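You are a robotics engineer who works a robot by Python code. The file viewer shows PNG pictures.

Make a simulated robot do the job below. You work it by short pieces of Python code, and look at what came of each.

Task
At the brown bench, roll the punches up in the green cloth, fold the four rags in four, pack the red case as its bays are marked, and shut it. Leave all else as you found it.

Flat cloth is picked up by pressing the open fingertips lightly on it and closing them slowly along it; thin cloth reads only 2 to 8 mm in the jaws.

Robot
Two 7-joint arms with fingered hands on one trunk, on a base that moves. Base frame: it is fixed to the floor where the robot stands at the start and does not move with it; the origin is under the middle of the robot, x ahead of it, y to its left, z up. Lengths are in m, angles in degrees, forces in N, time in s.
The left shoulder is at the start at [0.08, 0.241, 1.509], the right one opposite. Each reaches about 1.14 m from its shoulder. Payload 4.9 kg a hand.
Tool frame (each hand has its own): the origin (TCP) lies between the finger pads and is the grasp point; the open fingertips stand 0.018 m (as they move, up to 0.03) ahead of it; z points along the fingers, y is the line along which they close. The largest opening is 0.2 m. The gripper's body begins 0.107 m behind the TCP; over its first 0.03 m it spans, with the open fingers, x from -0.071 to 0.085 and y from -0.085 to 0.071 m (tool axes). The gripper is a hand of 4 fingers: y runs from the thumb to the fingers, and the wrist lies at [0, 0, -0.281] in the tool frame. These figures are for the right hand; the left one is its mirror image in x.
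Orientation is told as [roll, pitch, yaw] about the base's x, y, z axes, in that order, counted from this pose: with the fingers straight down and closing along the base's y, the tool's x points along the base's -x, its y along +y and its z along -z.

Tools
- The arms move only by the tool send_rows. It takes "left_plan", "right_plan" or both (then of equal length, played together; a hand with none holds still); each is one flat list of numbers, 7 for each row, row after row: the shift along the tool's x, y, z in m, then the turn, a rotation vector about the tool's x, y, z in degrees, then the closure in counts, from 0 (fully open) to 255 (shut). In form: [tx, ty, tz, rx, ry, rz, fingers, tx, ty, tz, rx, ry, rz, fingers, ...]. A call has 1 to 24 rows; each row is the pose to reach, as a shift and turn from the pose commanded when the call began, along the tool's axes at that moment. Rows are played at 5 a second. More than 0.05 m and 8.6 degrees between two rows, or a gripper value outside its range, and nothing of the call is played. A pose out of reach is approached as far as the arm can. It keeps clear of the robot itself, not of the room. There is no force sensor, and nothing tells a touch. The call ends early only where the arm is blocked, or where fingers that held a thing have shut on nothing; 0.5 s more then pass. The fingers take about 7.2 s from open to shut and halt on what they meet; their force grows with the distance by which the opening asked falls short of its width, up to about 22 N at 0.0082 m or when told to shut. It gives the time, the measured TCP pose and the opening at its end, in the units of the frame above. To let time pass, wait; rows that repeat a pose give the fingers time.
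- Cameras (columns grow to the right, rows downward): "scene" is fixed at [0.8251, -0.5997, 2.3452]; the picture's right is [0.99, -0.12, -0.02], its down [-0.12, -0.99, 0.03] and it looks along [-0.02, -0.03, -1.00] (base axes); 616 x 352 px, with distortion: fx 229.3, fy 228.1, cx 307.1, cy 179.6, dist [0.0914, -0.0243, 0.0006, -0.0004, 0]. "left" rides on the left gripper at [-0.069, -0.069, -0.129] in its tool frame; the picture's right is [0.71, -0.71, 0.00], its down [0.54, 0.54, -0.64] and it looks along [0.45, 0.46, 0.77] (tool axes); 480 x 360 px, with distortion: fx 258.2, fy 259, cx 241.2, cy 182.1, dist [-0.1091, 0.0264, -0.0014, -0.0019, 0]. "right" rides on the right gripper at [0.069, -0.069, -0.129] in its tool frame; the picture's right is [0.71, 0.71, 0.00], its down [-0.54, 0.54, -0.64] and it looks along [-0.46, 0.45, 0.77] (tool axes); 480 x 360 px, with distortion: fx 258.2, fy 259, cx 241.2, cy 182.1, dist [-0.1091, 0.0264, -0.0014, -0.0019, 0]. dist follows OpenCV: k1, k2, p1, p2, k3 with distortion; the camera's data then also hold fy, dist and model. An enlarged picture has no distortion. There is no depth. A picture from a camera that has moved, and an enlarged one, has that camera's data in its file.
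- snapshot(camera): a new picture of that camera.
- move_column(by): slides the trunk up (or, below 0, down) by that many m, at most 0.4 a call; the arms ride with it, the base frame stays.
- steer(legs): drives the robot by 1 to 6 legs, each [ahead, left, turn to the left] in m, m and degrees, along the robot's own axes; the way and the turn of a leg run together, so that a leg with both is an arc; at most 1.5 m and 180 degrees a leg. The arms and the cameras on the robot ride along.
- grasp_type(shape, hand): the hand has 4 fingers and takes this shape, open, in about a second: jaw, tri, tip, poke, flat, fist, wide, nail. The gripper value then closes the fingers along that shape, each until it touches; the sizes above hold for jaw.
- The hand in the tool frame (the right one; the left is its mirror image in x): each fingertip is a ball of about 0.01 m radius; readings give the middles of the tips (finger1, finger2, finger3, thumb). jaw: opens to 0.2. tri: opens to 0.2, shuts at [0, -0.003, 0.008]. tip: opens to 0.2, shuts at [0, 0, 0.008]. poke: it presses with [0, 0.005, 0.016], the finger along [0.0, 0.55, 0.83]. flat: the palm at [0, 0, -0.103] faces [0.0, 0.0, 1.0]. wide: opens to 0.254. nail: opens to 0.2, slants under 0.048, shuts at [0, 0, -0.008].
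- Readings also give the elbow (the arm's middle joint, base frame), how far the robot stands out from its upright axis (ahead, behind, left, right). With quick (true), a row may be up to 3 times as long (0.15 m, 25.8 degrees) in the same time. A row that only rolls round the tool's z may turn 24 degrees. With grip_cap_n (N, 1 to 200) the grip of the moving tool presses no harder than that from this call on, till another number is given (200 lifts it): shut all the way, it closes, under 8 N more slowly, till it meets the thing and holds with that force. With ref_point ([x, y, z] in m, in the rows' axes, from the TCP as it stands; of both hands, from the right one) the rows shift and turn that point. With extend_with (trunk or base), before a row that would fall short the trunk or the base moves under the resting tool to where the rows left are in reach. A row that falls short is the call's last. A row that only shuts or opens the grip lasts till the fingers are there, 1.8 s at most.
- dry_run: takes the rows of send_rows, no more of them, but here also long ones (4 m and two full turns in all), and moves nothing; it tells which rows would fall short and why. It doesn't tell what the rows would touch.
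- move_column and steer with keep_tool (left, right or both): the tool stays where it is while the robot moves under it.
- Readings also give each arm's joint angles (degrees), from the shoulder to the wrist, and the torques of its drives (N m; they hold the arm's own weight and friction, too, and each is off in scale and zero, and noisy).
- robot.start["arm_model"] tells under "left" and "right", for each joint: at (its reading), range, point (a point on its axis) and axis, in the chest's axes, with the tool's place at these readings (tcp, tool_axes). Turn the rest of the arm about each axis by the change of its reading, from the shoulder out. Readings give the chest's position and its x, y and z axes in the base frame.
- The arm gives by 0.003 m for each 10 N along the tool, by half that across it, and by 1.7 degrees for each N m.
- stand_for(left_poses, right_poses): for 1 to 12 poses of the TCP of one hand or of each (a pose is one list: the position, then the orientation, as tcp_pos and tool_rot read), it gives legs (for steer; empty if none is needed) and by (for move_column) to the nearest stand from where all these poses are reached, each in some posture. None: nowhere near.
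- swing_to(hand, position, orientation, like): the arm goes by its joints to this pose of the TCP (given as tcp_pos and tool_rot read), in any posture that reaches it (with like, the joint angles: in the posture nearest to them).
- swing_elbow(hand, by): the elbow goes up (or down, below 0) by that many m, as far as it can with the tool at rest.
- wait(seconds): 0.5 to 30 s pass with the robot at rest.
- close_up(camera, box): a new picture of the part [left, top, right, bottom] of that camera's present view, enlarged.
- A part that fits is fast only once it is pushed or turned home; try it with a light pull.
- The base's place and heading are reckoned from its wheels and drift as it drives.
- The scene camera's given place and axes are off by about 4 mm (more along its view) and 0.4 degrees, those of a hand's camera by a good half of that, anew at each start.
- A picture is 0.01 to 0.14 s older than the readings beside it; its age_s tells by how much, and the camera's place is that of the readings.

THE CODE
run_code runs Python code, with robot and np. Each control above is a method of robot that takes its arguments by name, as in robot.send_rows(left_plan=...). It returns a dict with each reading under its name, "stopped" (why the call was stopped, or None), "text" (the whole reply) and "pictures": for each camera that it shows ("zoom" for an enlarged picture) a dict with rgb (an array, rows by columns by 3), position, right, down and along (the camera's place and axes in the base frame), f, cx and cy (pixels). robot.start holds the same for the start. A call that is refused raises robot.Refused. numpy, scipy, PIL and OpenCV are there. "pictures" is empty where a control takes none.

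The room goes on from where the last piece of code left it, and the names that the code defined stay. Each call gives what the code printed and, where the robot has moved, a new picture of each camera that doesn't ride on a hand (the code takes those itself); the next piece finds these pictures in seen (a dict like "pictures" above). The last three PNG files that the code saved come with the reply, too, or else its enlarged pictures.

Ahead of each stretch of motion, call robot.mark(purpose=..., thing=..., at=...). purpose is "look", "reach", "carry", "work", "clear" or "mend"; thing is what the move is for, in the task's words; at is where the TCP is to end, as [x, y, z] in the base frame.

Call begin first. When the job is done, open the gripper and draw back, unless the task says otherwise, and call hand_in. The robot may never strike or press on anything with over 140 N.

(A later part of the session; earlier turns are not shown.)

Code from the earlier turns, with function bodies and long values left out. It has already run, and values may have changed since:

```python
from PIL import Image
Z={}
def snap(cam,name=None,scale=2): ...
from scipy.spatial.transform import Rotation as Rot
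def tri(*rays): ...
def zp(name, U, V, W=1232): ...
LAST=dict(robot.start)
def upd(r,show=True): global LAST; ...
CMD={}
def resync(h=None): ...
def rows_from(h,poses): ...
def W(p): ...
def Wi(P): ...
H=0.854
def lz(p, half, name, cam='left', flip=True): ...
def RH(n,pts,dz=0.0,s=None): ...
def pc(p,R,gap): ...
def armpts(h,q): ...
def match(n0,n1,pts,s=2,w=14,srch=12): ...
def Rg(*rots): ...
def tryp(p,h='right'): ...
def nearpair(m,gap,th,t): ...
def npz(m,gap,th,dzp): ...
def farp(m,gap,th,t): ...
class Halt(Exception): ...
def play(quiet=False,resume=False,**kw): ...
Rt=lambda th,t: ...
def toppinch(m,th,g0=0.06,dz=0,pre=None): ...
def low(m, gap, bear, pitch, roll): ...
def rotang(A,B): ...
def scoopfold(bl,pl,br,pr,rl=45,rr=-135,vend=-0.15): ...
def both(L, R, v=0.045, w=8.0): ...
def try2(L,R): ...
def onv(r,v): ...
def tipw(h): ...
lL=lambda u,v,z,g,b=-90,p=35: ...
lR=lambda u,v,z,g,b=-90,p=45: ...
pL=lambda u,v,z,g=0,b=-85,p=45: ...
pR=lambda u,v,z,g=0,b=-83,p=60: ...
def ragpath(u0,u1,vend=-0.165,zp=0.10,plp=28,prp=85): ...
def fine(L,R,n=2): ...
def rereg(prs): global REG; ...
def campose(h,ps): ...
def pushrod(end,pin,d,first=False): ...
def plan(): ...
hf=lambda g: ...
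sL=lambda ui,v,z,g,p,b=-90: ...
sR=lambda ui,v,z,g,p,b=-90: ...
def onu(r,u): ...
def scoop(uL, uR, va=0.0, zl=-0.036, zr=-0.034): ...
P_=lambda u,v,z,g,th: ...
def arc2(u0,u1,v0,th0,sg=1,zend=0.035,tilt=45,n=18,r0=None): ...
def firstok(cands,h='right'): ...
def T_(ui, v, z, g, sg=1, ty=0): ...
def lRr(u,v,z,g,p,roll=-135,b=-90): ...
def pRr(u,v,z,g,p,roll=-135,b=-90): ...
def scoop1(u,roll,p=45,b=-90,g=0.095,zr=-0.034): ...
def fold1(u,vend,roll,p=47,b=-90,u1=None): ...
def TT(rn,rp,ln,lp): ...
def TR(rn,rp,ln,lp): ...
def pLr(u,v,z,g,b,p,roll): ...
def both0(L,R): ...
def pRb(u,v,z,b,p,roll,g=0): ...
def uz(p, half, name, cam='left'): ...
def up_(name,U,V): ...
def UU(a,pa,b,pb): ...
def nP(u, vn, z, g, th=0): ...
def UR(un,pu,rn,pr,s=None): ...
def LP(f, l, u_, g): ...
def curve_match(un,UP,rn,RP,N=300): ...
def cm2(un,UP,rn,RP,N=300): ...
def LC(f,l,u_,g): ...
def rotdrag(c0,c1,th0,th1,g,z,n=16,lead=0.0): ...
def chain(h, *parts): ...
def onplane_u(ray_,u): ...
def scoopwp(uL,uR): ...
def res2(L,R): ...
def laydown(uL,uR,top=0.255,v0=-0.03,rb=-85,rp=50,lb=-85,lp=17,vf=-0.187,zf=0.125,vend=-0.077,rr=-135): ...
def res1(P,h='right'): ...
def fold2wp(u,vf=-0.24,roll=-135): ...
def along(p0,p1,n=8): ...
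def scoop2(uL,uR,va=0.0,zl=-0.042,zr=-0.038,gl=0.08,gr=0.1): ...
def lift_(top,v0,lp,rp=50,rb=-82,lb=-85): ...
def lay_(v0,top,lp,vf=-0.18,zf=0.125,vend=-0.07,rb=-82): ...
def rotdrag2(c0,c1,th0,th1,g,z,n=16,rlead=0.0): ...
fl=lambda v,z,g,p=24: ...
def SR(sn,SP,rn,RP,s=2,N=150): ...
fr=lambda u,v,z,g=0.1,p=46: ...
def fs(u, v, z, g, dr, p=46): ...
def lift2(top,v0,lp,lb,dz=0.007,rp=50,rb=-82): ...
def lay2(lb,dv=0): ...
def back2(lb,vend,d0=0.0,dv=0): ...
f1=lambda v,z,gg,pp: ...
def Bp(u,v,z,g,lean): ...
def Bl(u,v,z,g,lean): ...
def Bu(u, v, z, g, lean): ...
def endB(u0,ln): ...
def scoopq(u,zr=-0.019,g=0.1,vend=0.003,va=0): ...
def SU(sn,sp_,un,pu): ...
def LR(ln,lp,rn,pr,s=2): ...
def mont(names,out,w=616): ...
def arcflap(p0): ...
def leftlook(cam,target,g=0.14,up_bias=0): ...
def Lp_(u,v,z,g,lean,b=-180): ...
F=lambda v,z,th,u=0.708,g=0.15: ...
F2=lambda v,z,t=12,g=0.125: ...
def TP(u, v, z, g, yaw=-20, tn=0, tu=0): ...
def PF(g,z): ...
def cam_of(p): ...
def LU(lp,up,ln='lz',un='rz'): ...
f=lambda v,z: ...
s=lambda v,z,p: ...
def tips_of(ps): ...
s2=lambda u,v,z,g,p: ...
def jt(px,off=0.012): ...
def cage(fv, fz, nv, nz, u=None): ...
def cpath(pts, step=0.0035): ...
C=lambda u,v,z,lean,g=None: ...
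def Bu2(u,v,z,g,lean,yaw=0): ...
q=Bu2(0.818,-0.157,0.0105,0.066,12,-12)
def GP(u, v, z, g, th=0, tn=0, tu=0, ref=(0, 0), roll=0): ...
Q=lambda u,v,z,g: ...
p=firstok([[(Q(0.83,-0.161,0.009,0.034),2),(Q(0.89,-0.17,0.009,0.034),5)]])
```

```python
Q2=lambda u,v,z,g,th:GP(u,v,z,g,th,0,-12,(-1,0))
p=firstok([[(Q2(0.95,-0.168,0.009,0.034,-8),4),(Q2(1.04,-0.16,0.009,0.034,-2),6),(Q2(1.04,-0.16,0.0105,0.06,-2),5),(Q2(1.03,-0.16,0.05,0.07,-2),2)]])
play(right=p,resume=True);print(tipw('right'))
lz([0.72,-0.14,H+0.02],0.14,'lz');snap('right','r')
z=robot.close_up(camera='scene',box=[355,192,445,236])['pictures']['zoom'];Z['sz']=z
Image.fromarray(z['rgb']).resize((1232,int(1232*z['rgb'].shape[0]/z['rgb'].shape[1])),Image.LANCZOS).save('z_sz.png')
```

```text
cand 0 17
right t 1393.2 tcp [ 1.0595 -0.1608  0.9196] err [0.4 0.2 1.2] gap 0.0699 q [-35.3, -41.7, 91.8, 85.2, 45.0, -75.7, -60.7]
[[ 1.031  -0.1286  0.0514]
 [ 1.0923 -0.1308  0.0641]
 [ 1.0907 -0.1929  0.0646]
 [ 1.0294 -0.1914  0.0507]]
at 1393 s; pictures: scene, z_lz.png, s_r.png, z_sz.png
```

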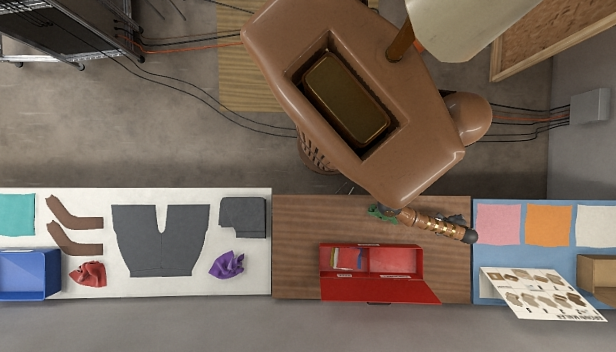

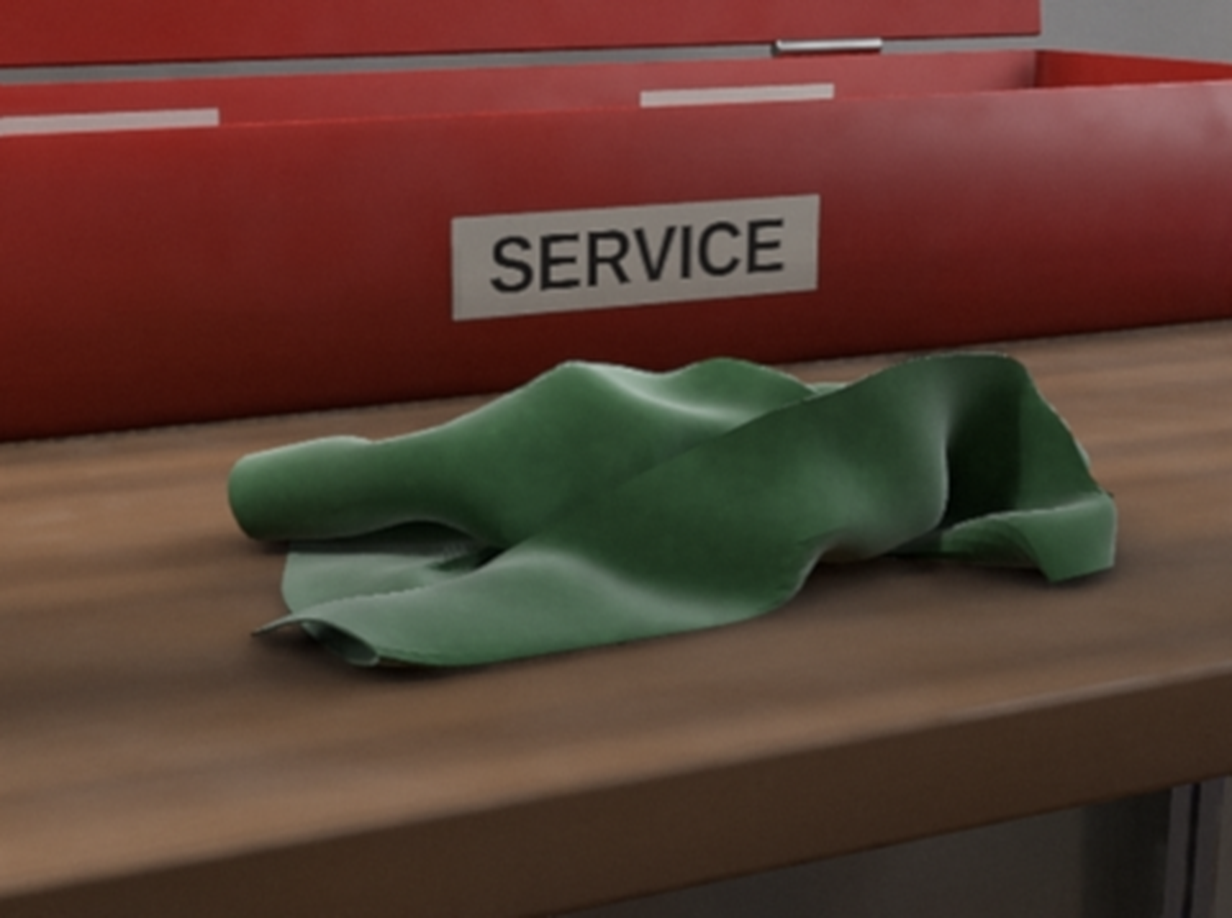

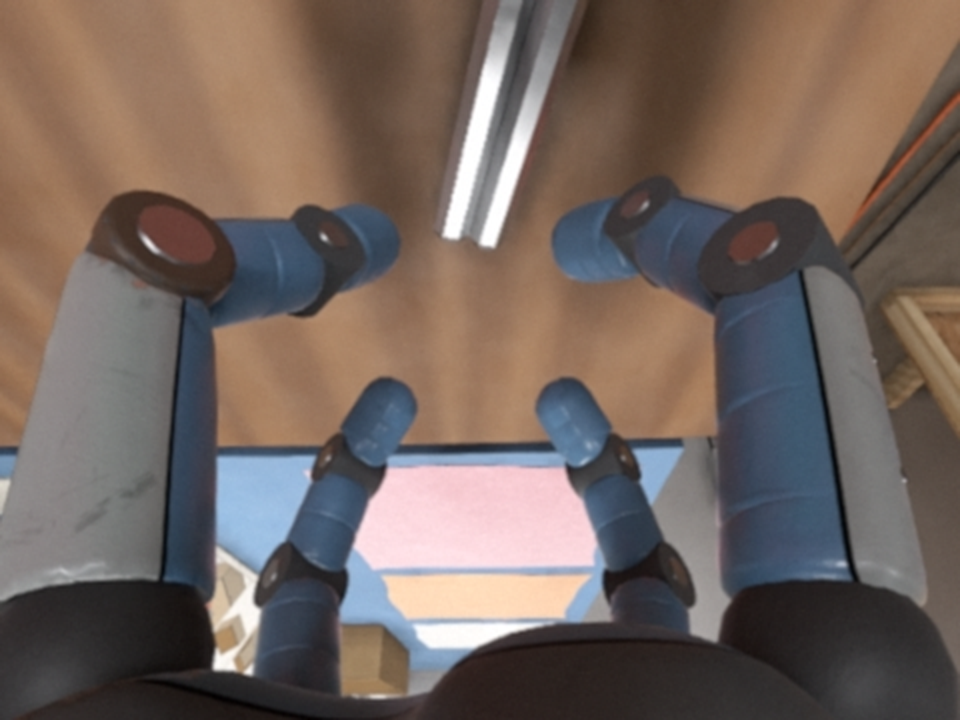

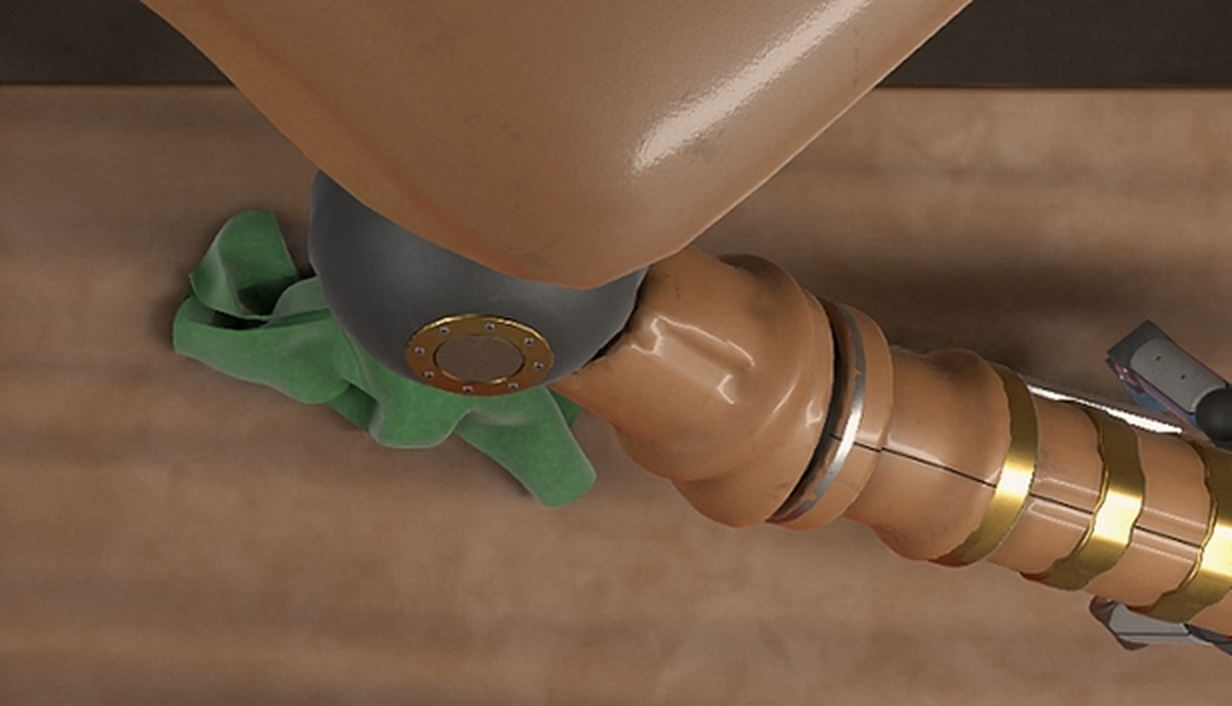

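```python
robot.mark(purpose='mend',thing='green cloth: lay it flat again',at=W([0.70,-0.11,H+0.04]).tolist())
p=firstok([[GP(0.90,-0.14,0.11,0.07,15),TP(0.73,-0.11,0.11,0.07,80)]])
play(right=p,resume=True)
upd(robot.grasp_type(shape='tip',hand='right'));resync()
lz([0.72,-0.14,H+0.02],0.14,'lz');snap('right','r');uz([0.70,-0.12,H+0.02],0.13,'rz','right')
```

```text
cand 0 8
right t 1395.4 tcp [ 0.7299 -0.1107  0.972 ] err [-0.2 -0.7  0. ] gap 0.0699 q [10.8, -53.5, 64.8, 116.8, 47.0, -87.5, -102.7]
at 1396 s; pictures: scene, z_lz.png, s_r.png, z_rz.png
```

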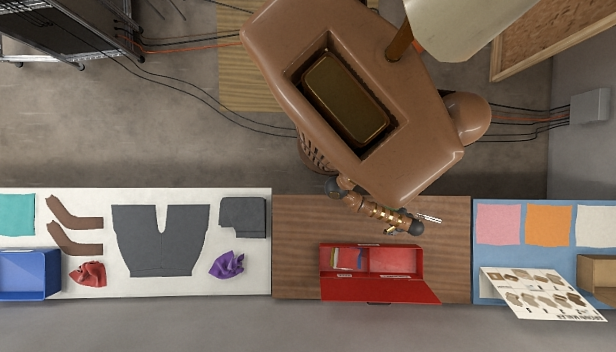

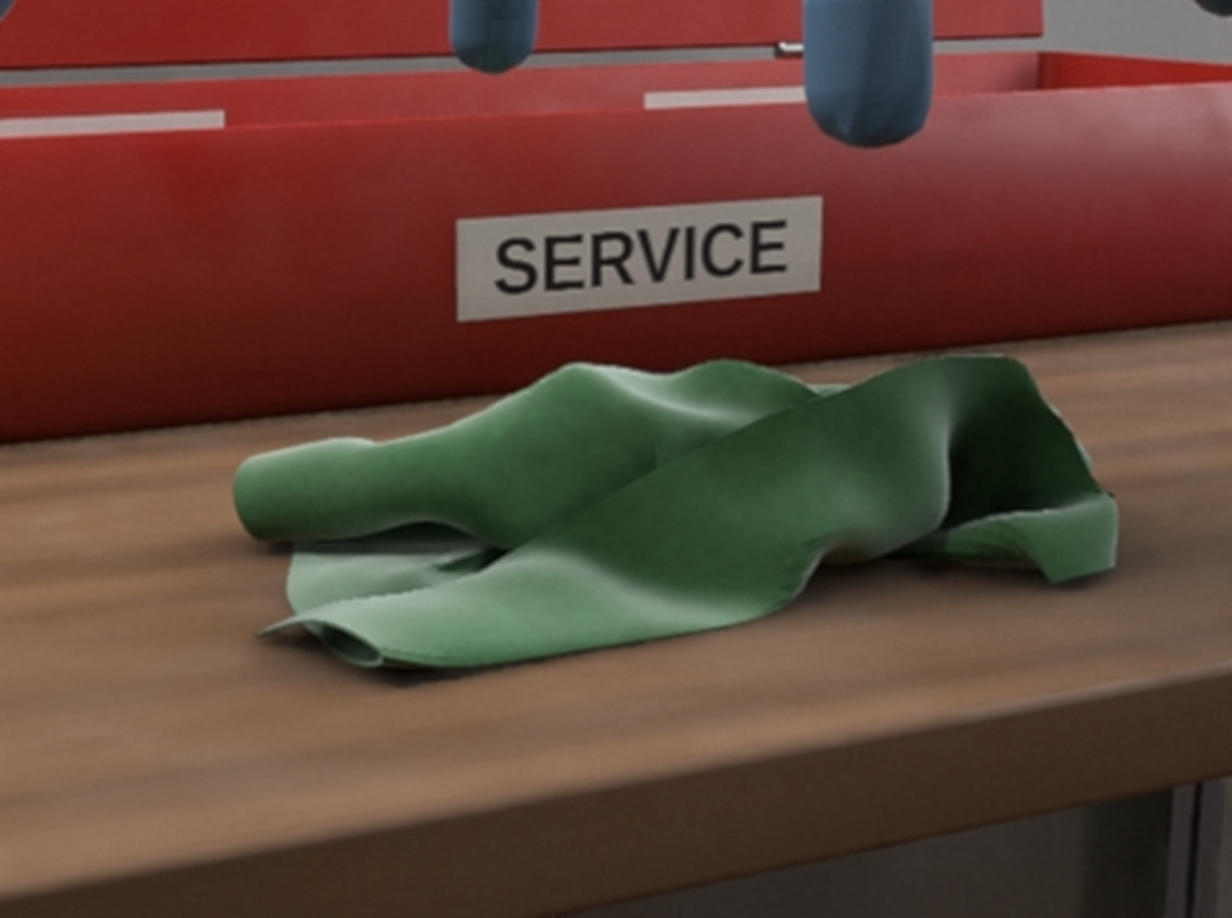

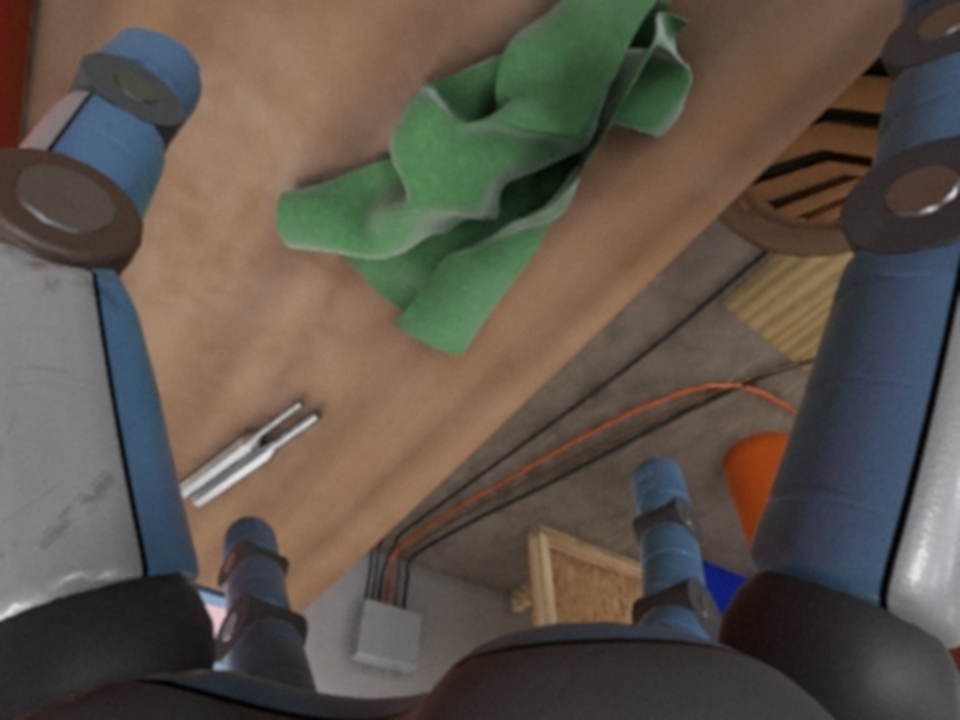

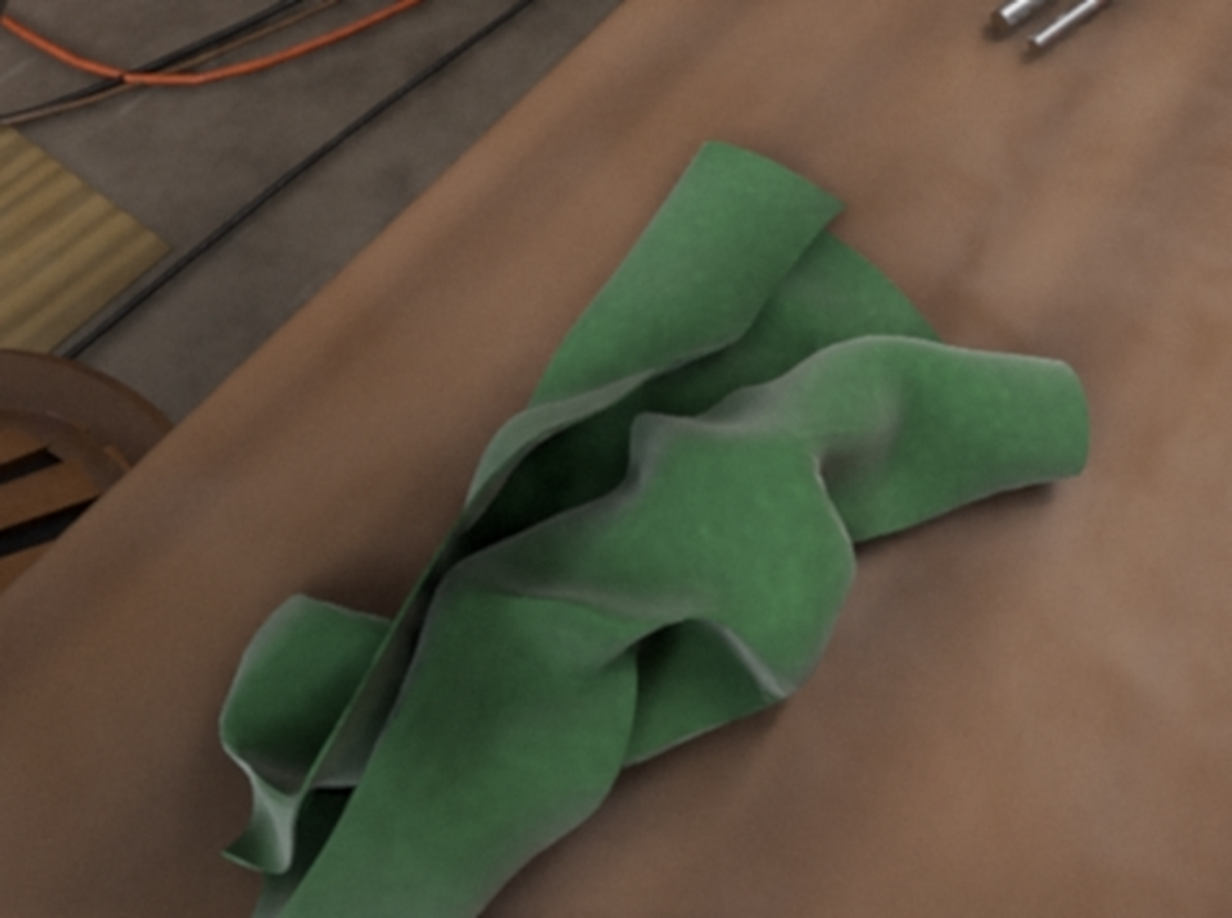

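```python
def curve3(lpts,rpts,ln='lz',un='rz'):
    L=np.array(lpts,float);t=np.linspace(0,len(L)-1,300);Lx=np.c_[np.interp(t,range(len(L)),L[:,0]),np.interp(t,range(len(L)),L[:,1])]
    rays=[zp(ln,*q) for q in Lx];out=[];s=0
    for rp in rpts:
        rr=up_(un,*rp);res=[tri(a,rr) for a in rays];k=int(np.argmin([r_[1][0] for r_ in res]));X=Wi(res[k][0])-[0,0,H]
        if out:s+=np.linalg.norm(X-out[-1])
        out.append(X);print(rp,Lx[k].round(),X.round(4),round(res[k][1][0],4),'s',round(s,3))
    return np.array(out)
hem=curve3([(260,634),(330,605),(450,585),(500,560),(600,492),(760,415),(910,360),(1010,357),(1060,420),(1110,492)],[(843,207),(790,268),(740,340),(650,378),(590,412),(530,450),(465,535),(420,585),(350,710),(300,795),(285,870),(225,853)])
```

```text
(843, 207) [260. 634.] [ 0.8212 -0.108  -0.0007] 0.0016 s 0
(790, 268) [376. 597.] [ 0.7939 -0.1074  0.003 ] 0.0 s 0.028
(740, 340) [494. 563.] [ 0.7656 -0.1088  0.0066] 0.0001 s 0.056
(650, 378) [629. 478.] [ 0.737  -0.1011  0.0236] 0.0 s 0.09
(590, 412) [706. 441.] [ 0.7201 -0.0972  0.0307] 0.0001 s 0.109
(530, 450) [778. 409.] [ 0.7042 -0.094   0.0368] 0.0001 s 0.126
(465, 535) [854. 380.] [ 0.6827 -0.0961  0.0408] 0.0002 s 0.148
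(420, 585) [899. 364.] [ 0.6706 -0.0963  0.0434] 0.0002 s 0.161
(350, 710) [969. 358.] [ 0.6484 -0.1003  0.0422] 0.0 s 0.183
(300, 795) [1012.  360.] [ 0.6346 -0.1021  0.0404] 0.0001 s 0.197
(285, 870) [1033.  386.] [ 0.6253 -0.1056  0.0327] 0.0 s 0.21
(225, 853) [1096.  472.] [ 0.6187 -0.0894  0.0145] 0.0 s 0.235
at 1396 s; pictures: none, as the robot has not moved
```

```python
p=firstok([[(TP(0.712,-0.0915,0.075,0.024,79),12)]])
p+=[p[-1]]*2
play(right=p,resume=True,quiet=True)
r=upd(robot.send_rows(right_plan=rows_from('right',[CMD['right']]*2)));print(LAST['right_finger_gap'])
```

```text
cand 0 12
0.0246
at 1401 s; pictures: scene
```

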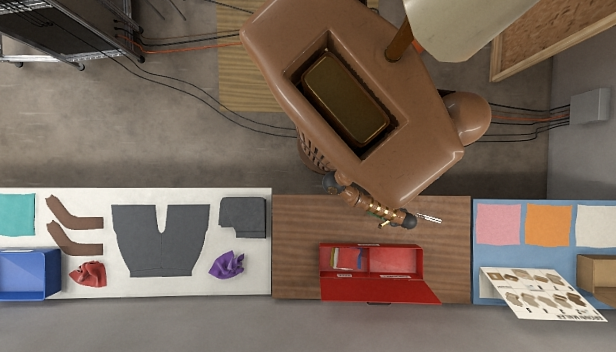

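```python
p=firstok([[(TP(0.712,-0.091,0.025,0.024,79),4),(TP(0.712,-0.091,0.024,0.0,79),6)]])
play(right=p,resume=True,grip_cap_n=15);print(tipw('right'))
lz([0.72,-0.12,H+0.03],0.14,'lz');snap('right','r')
```

```text
cand 0 10
right t 1405.1 tcp [ 0.7129 -0.0905  0.8853] err [ 0.9  0.4 -0.7] gap 0.0135 q [14.3, -50.5, 56.2, 110.0, 40.5, -79.0, -103.7]
[[ 0.5961 -0.0686  0.0263]
 [ 0.7143 -0.0837  0.0286]
 [ 0.8305 -0.1135  0.0265]
 [ 0.7112 -0.0991  0.0266]]
at 1405 s; pictures: scene, z_lz.png, s_r.png
```

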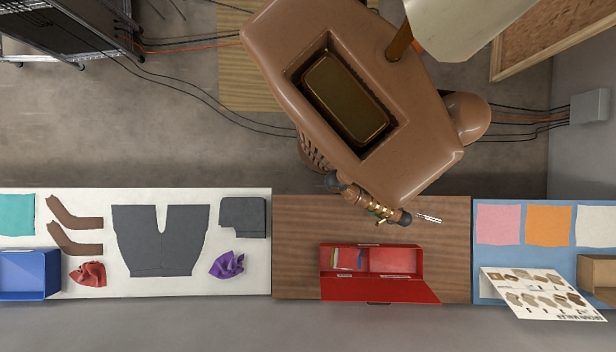

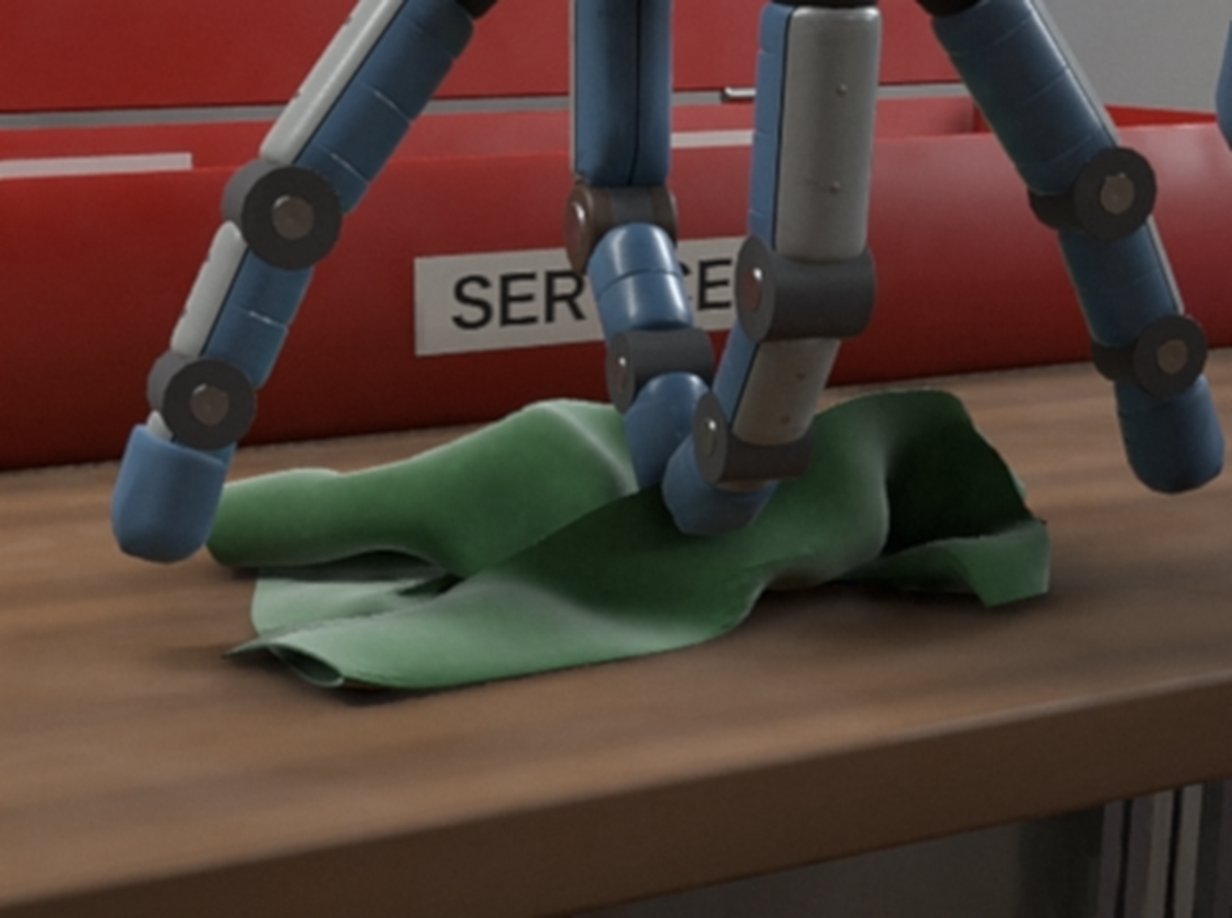

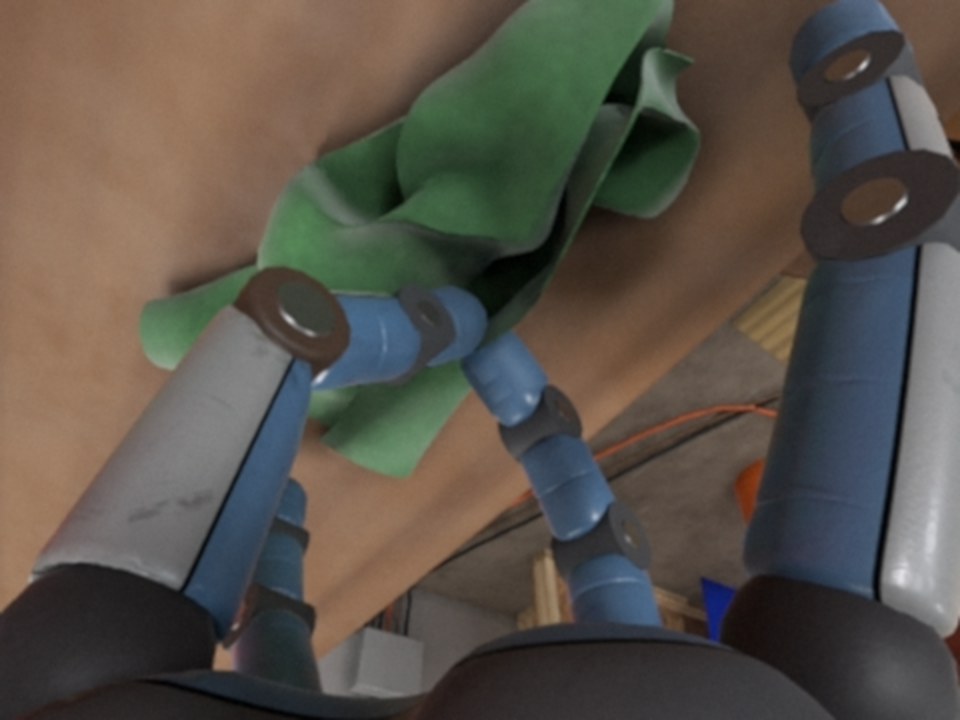

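```python
p=firstok([[(TP(0.715,-0.11,0.10,0,83),3),(TP(0.725,-0.19,0.255,0,90),6)]])
play(right=p,resume=True)
lz([0.725,-0.19,H+0.13],0.2,'lz');snap('right','r')
```

```text
cand 0 9
right t 1407.4 tcp [ 0.7261 -0.1893  1.1162] err [ 1.2  0.6 -0.8] gap 0.0135 q [3.1, -57.2, 86.7, 117.7, 59.1, -102.0, -115.2]
at 1408 s; pictures: scene, z_lz.png, s_r.png
```

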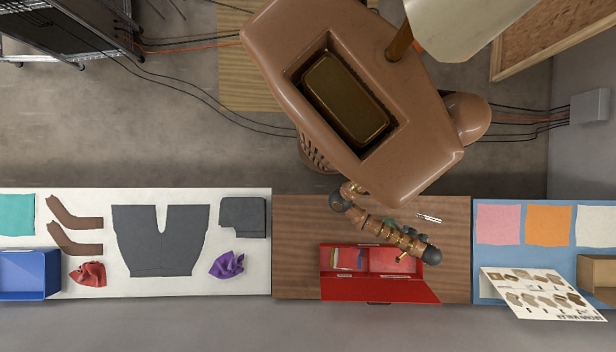

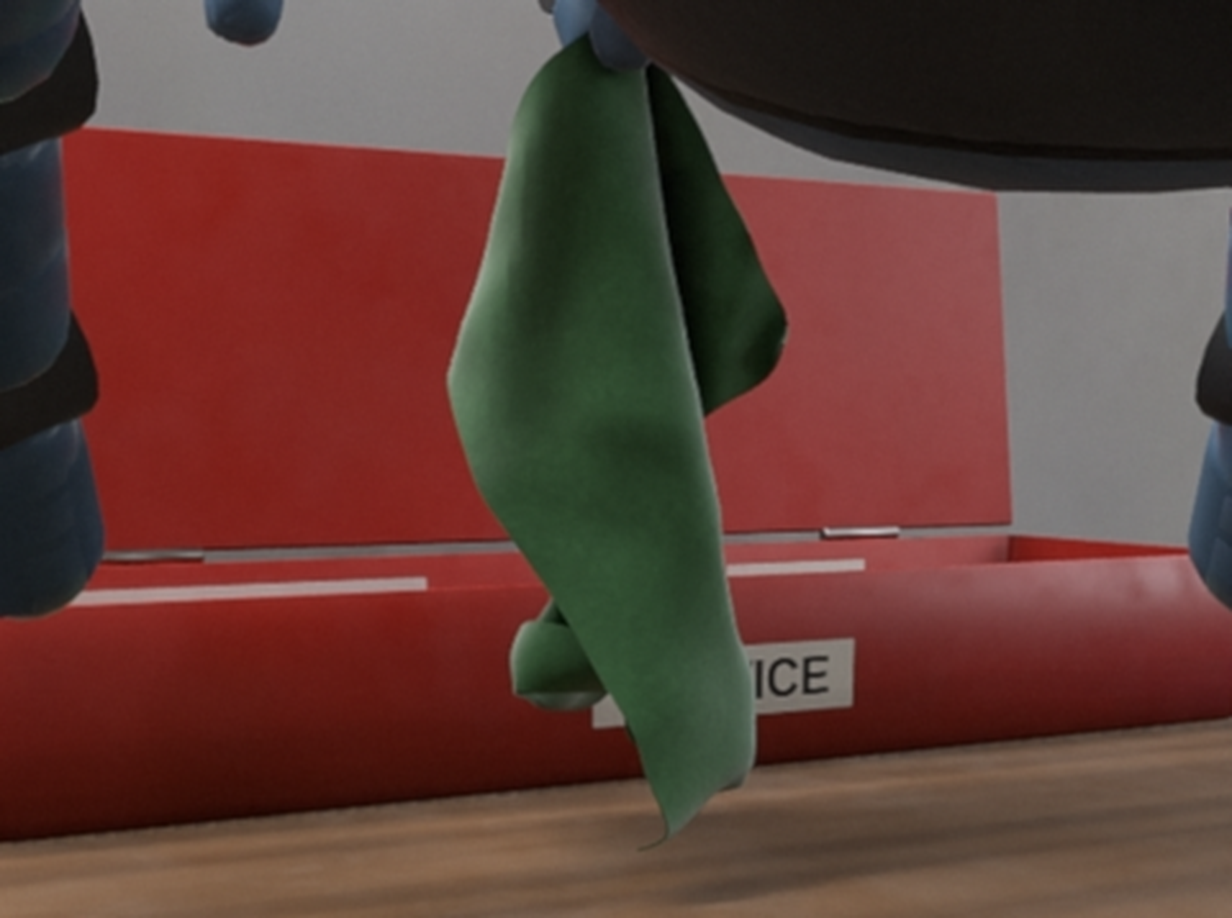

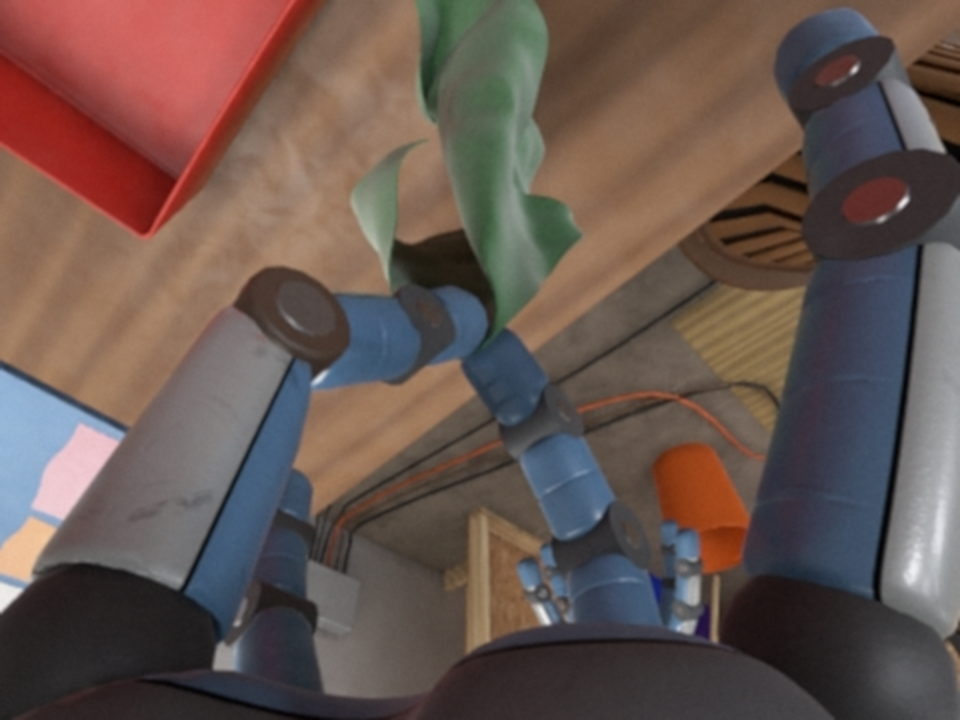

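```python
TQ=lambda u,v,z,g,tl=0,yaw=90:TP(u,v,z,g,yaw,0,tl)   # tl>0: wrist towards the robot
print(tips_of(TQ(0.72,0,0.02,0.05,30)).round(3),Wi(TQ(0.72,0,0.02,0.05,30)[0]-0.28*TQ(0.72,0,0.02,0.05,30)[1][:,2]).round(3))
p=firstok([[TQ(0.725,-0.25,0.245,0),TQ(0.725,-0.2,0.17,0,8),TQ(0.725,-0.125,0.095,0,16),TQ(0.725,-0.05,0.045,0,24),TQ(0.725,0.01,0.022,0,32)]])
play(right=p,resume=True)
lz([0.725,-0.10,H+0.02],0.17,'lz');snap('right','r')
```

```text
[[ 0.685 -0.     0.02 ]
 [ 0.72   0.03   0.003]
 [ 0.754 -0.     0.02 ]
 [ 0.72  -0.03   0.037]] [0.72  0.144 1.123]
cand 0 13
right t 1415.5 tcp [0.7266 0.0141 0.8811] err [ 1.5 -0.4 -1.7] gap 0.0135 q [10.5, -54.7, 21.9, 123.1, -13.3, -80.8, -69.4]
at 1416 s; pictures: scene, z_lz.png, s_r.png
```

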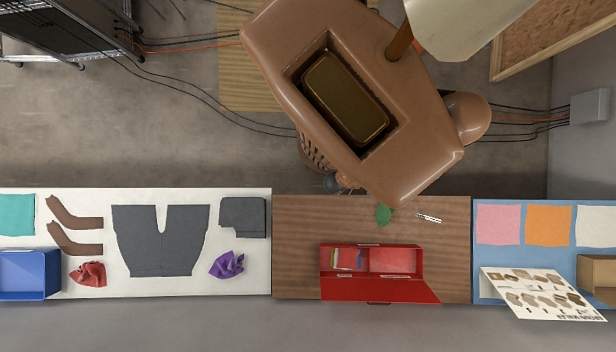

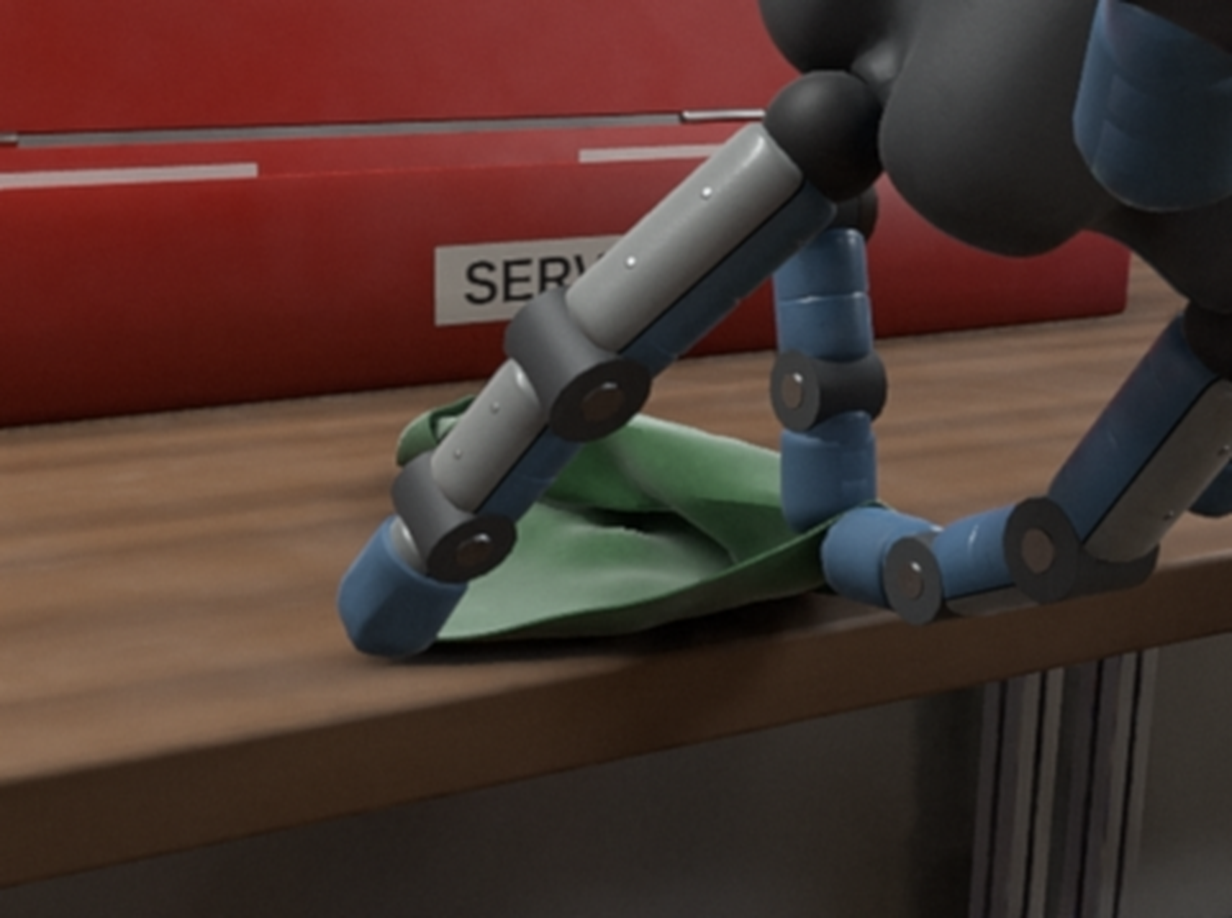

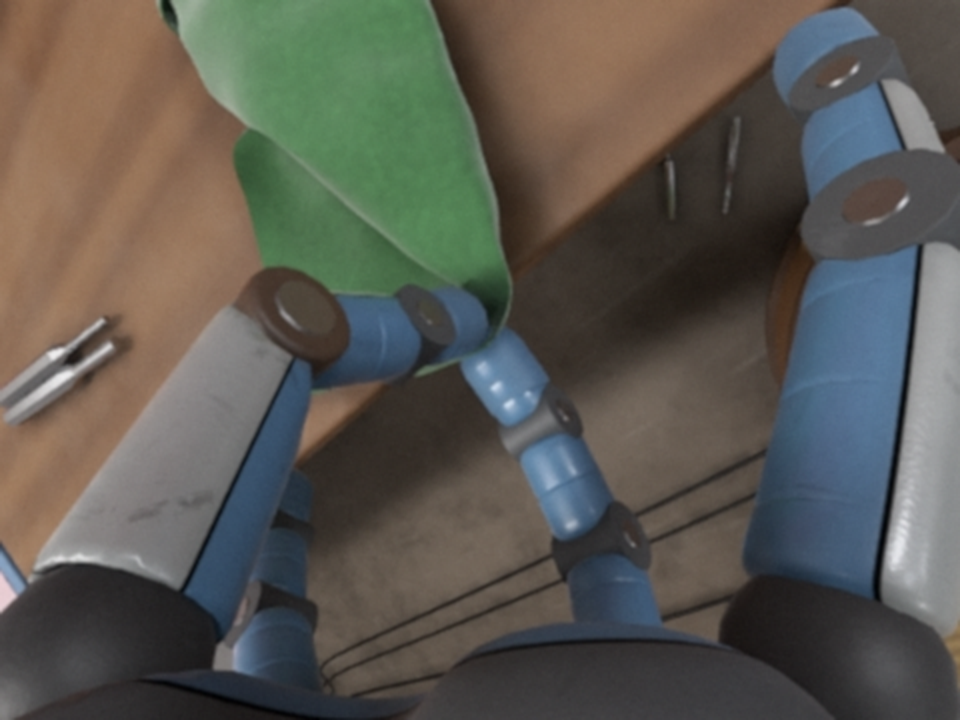

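```python
def sz(box=(360,194,414,236),name='sz'):
    z=robot.close_up(camera='scene',box=list(box))['pictures']['zoom'];Z[name]=z
    Image.fromarray(z['rgb']).resize((1232,int(1232*z['rgb'].shape[0]/z['rgb'].shape[1])),Image.LANCZOS).save(f'z_{name}.png');return z
sz((345,192,425,238));uz([0.72,-0.1,H+0.01],0.15,'rz','right')
```

```text
at 1416 s; pictures: z_sz.png, z_rz.png
```

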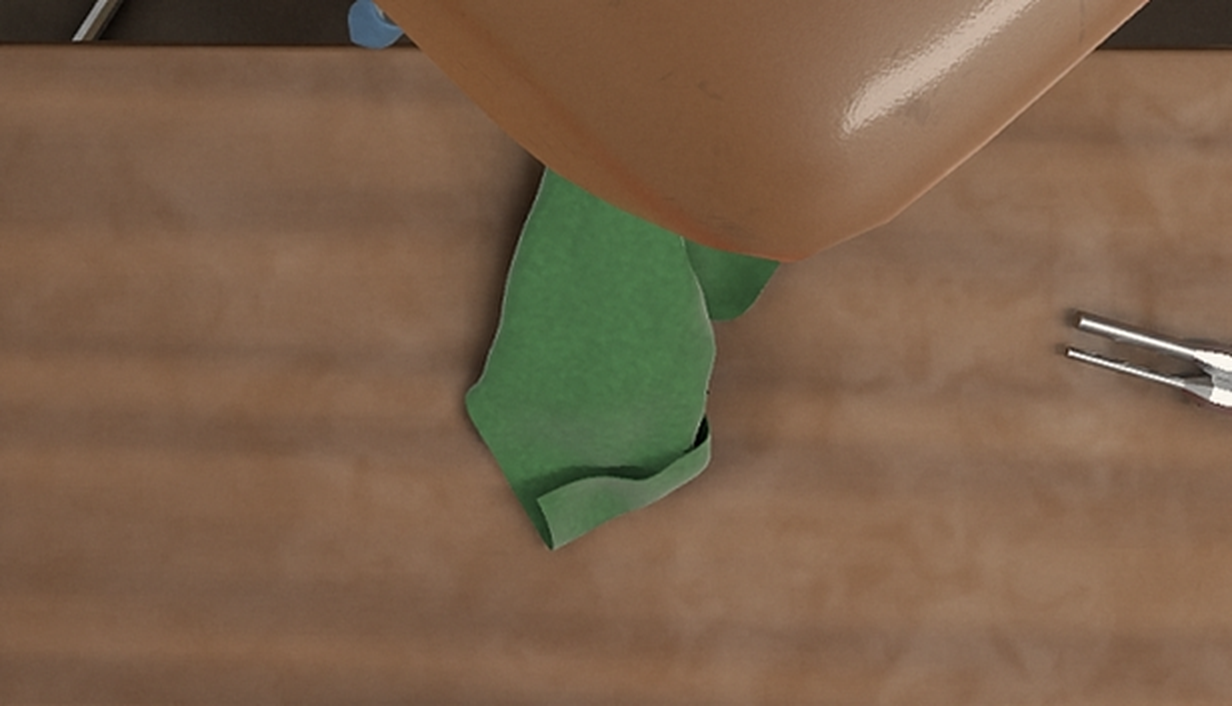

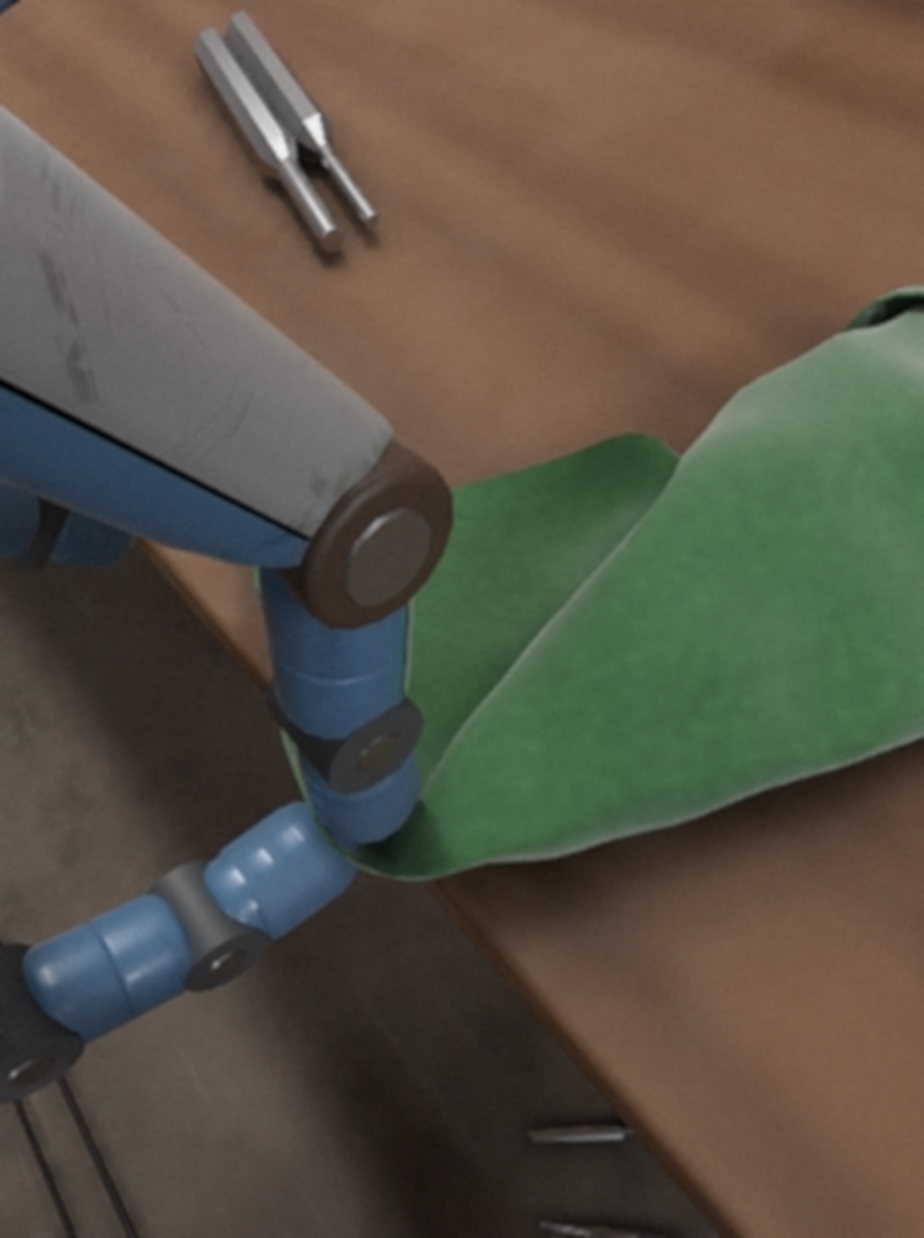

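```python
p=firstok([[(TQ(0.725,0.008,0.018,0.03,32),5),TQ(0.725,0.035,0.045,0.05,30),TQ(0.74,0.0,0.10,0.06,15,50),GP(0.75,-0.07,0.11,0.07,-30,5)]])
play(right=p,resume=True)
upd(robot.grasp_type(shape='jaw',hand='right'));resync()
lz([0.725,-0.10,H+0.02],0.15,'lz');uz([0.72,-0.1,H+0.01],0.17,'rz','right');sz((345,192,425,238))
```

```text
cand 0 17
right t 1420.2 tcp [ 0.7511 -0.0692  0.9705] err [ 0.7  0.2 -1.5] gap 0.0699 q [12.9, -48.0, 59.9, 122.9, 35.1, -94.2, -32.5]
at 1421 s; pictures: scene, z_lz.png, z_rz.png, z_sz.png
```

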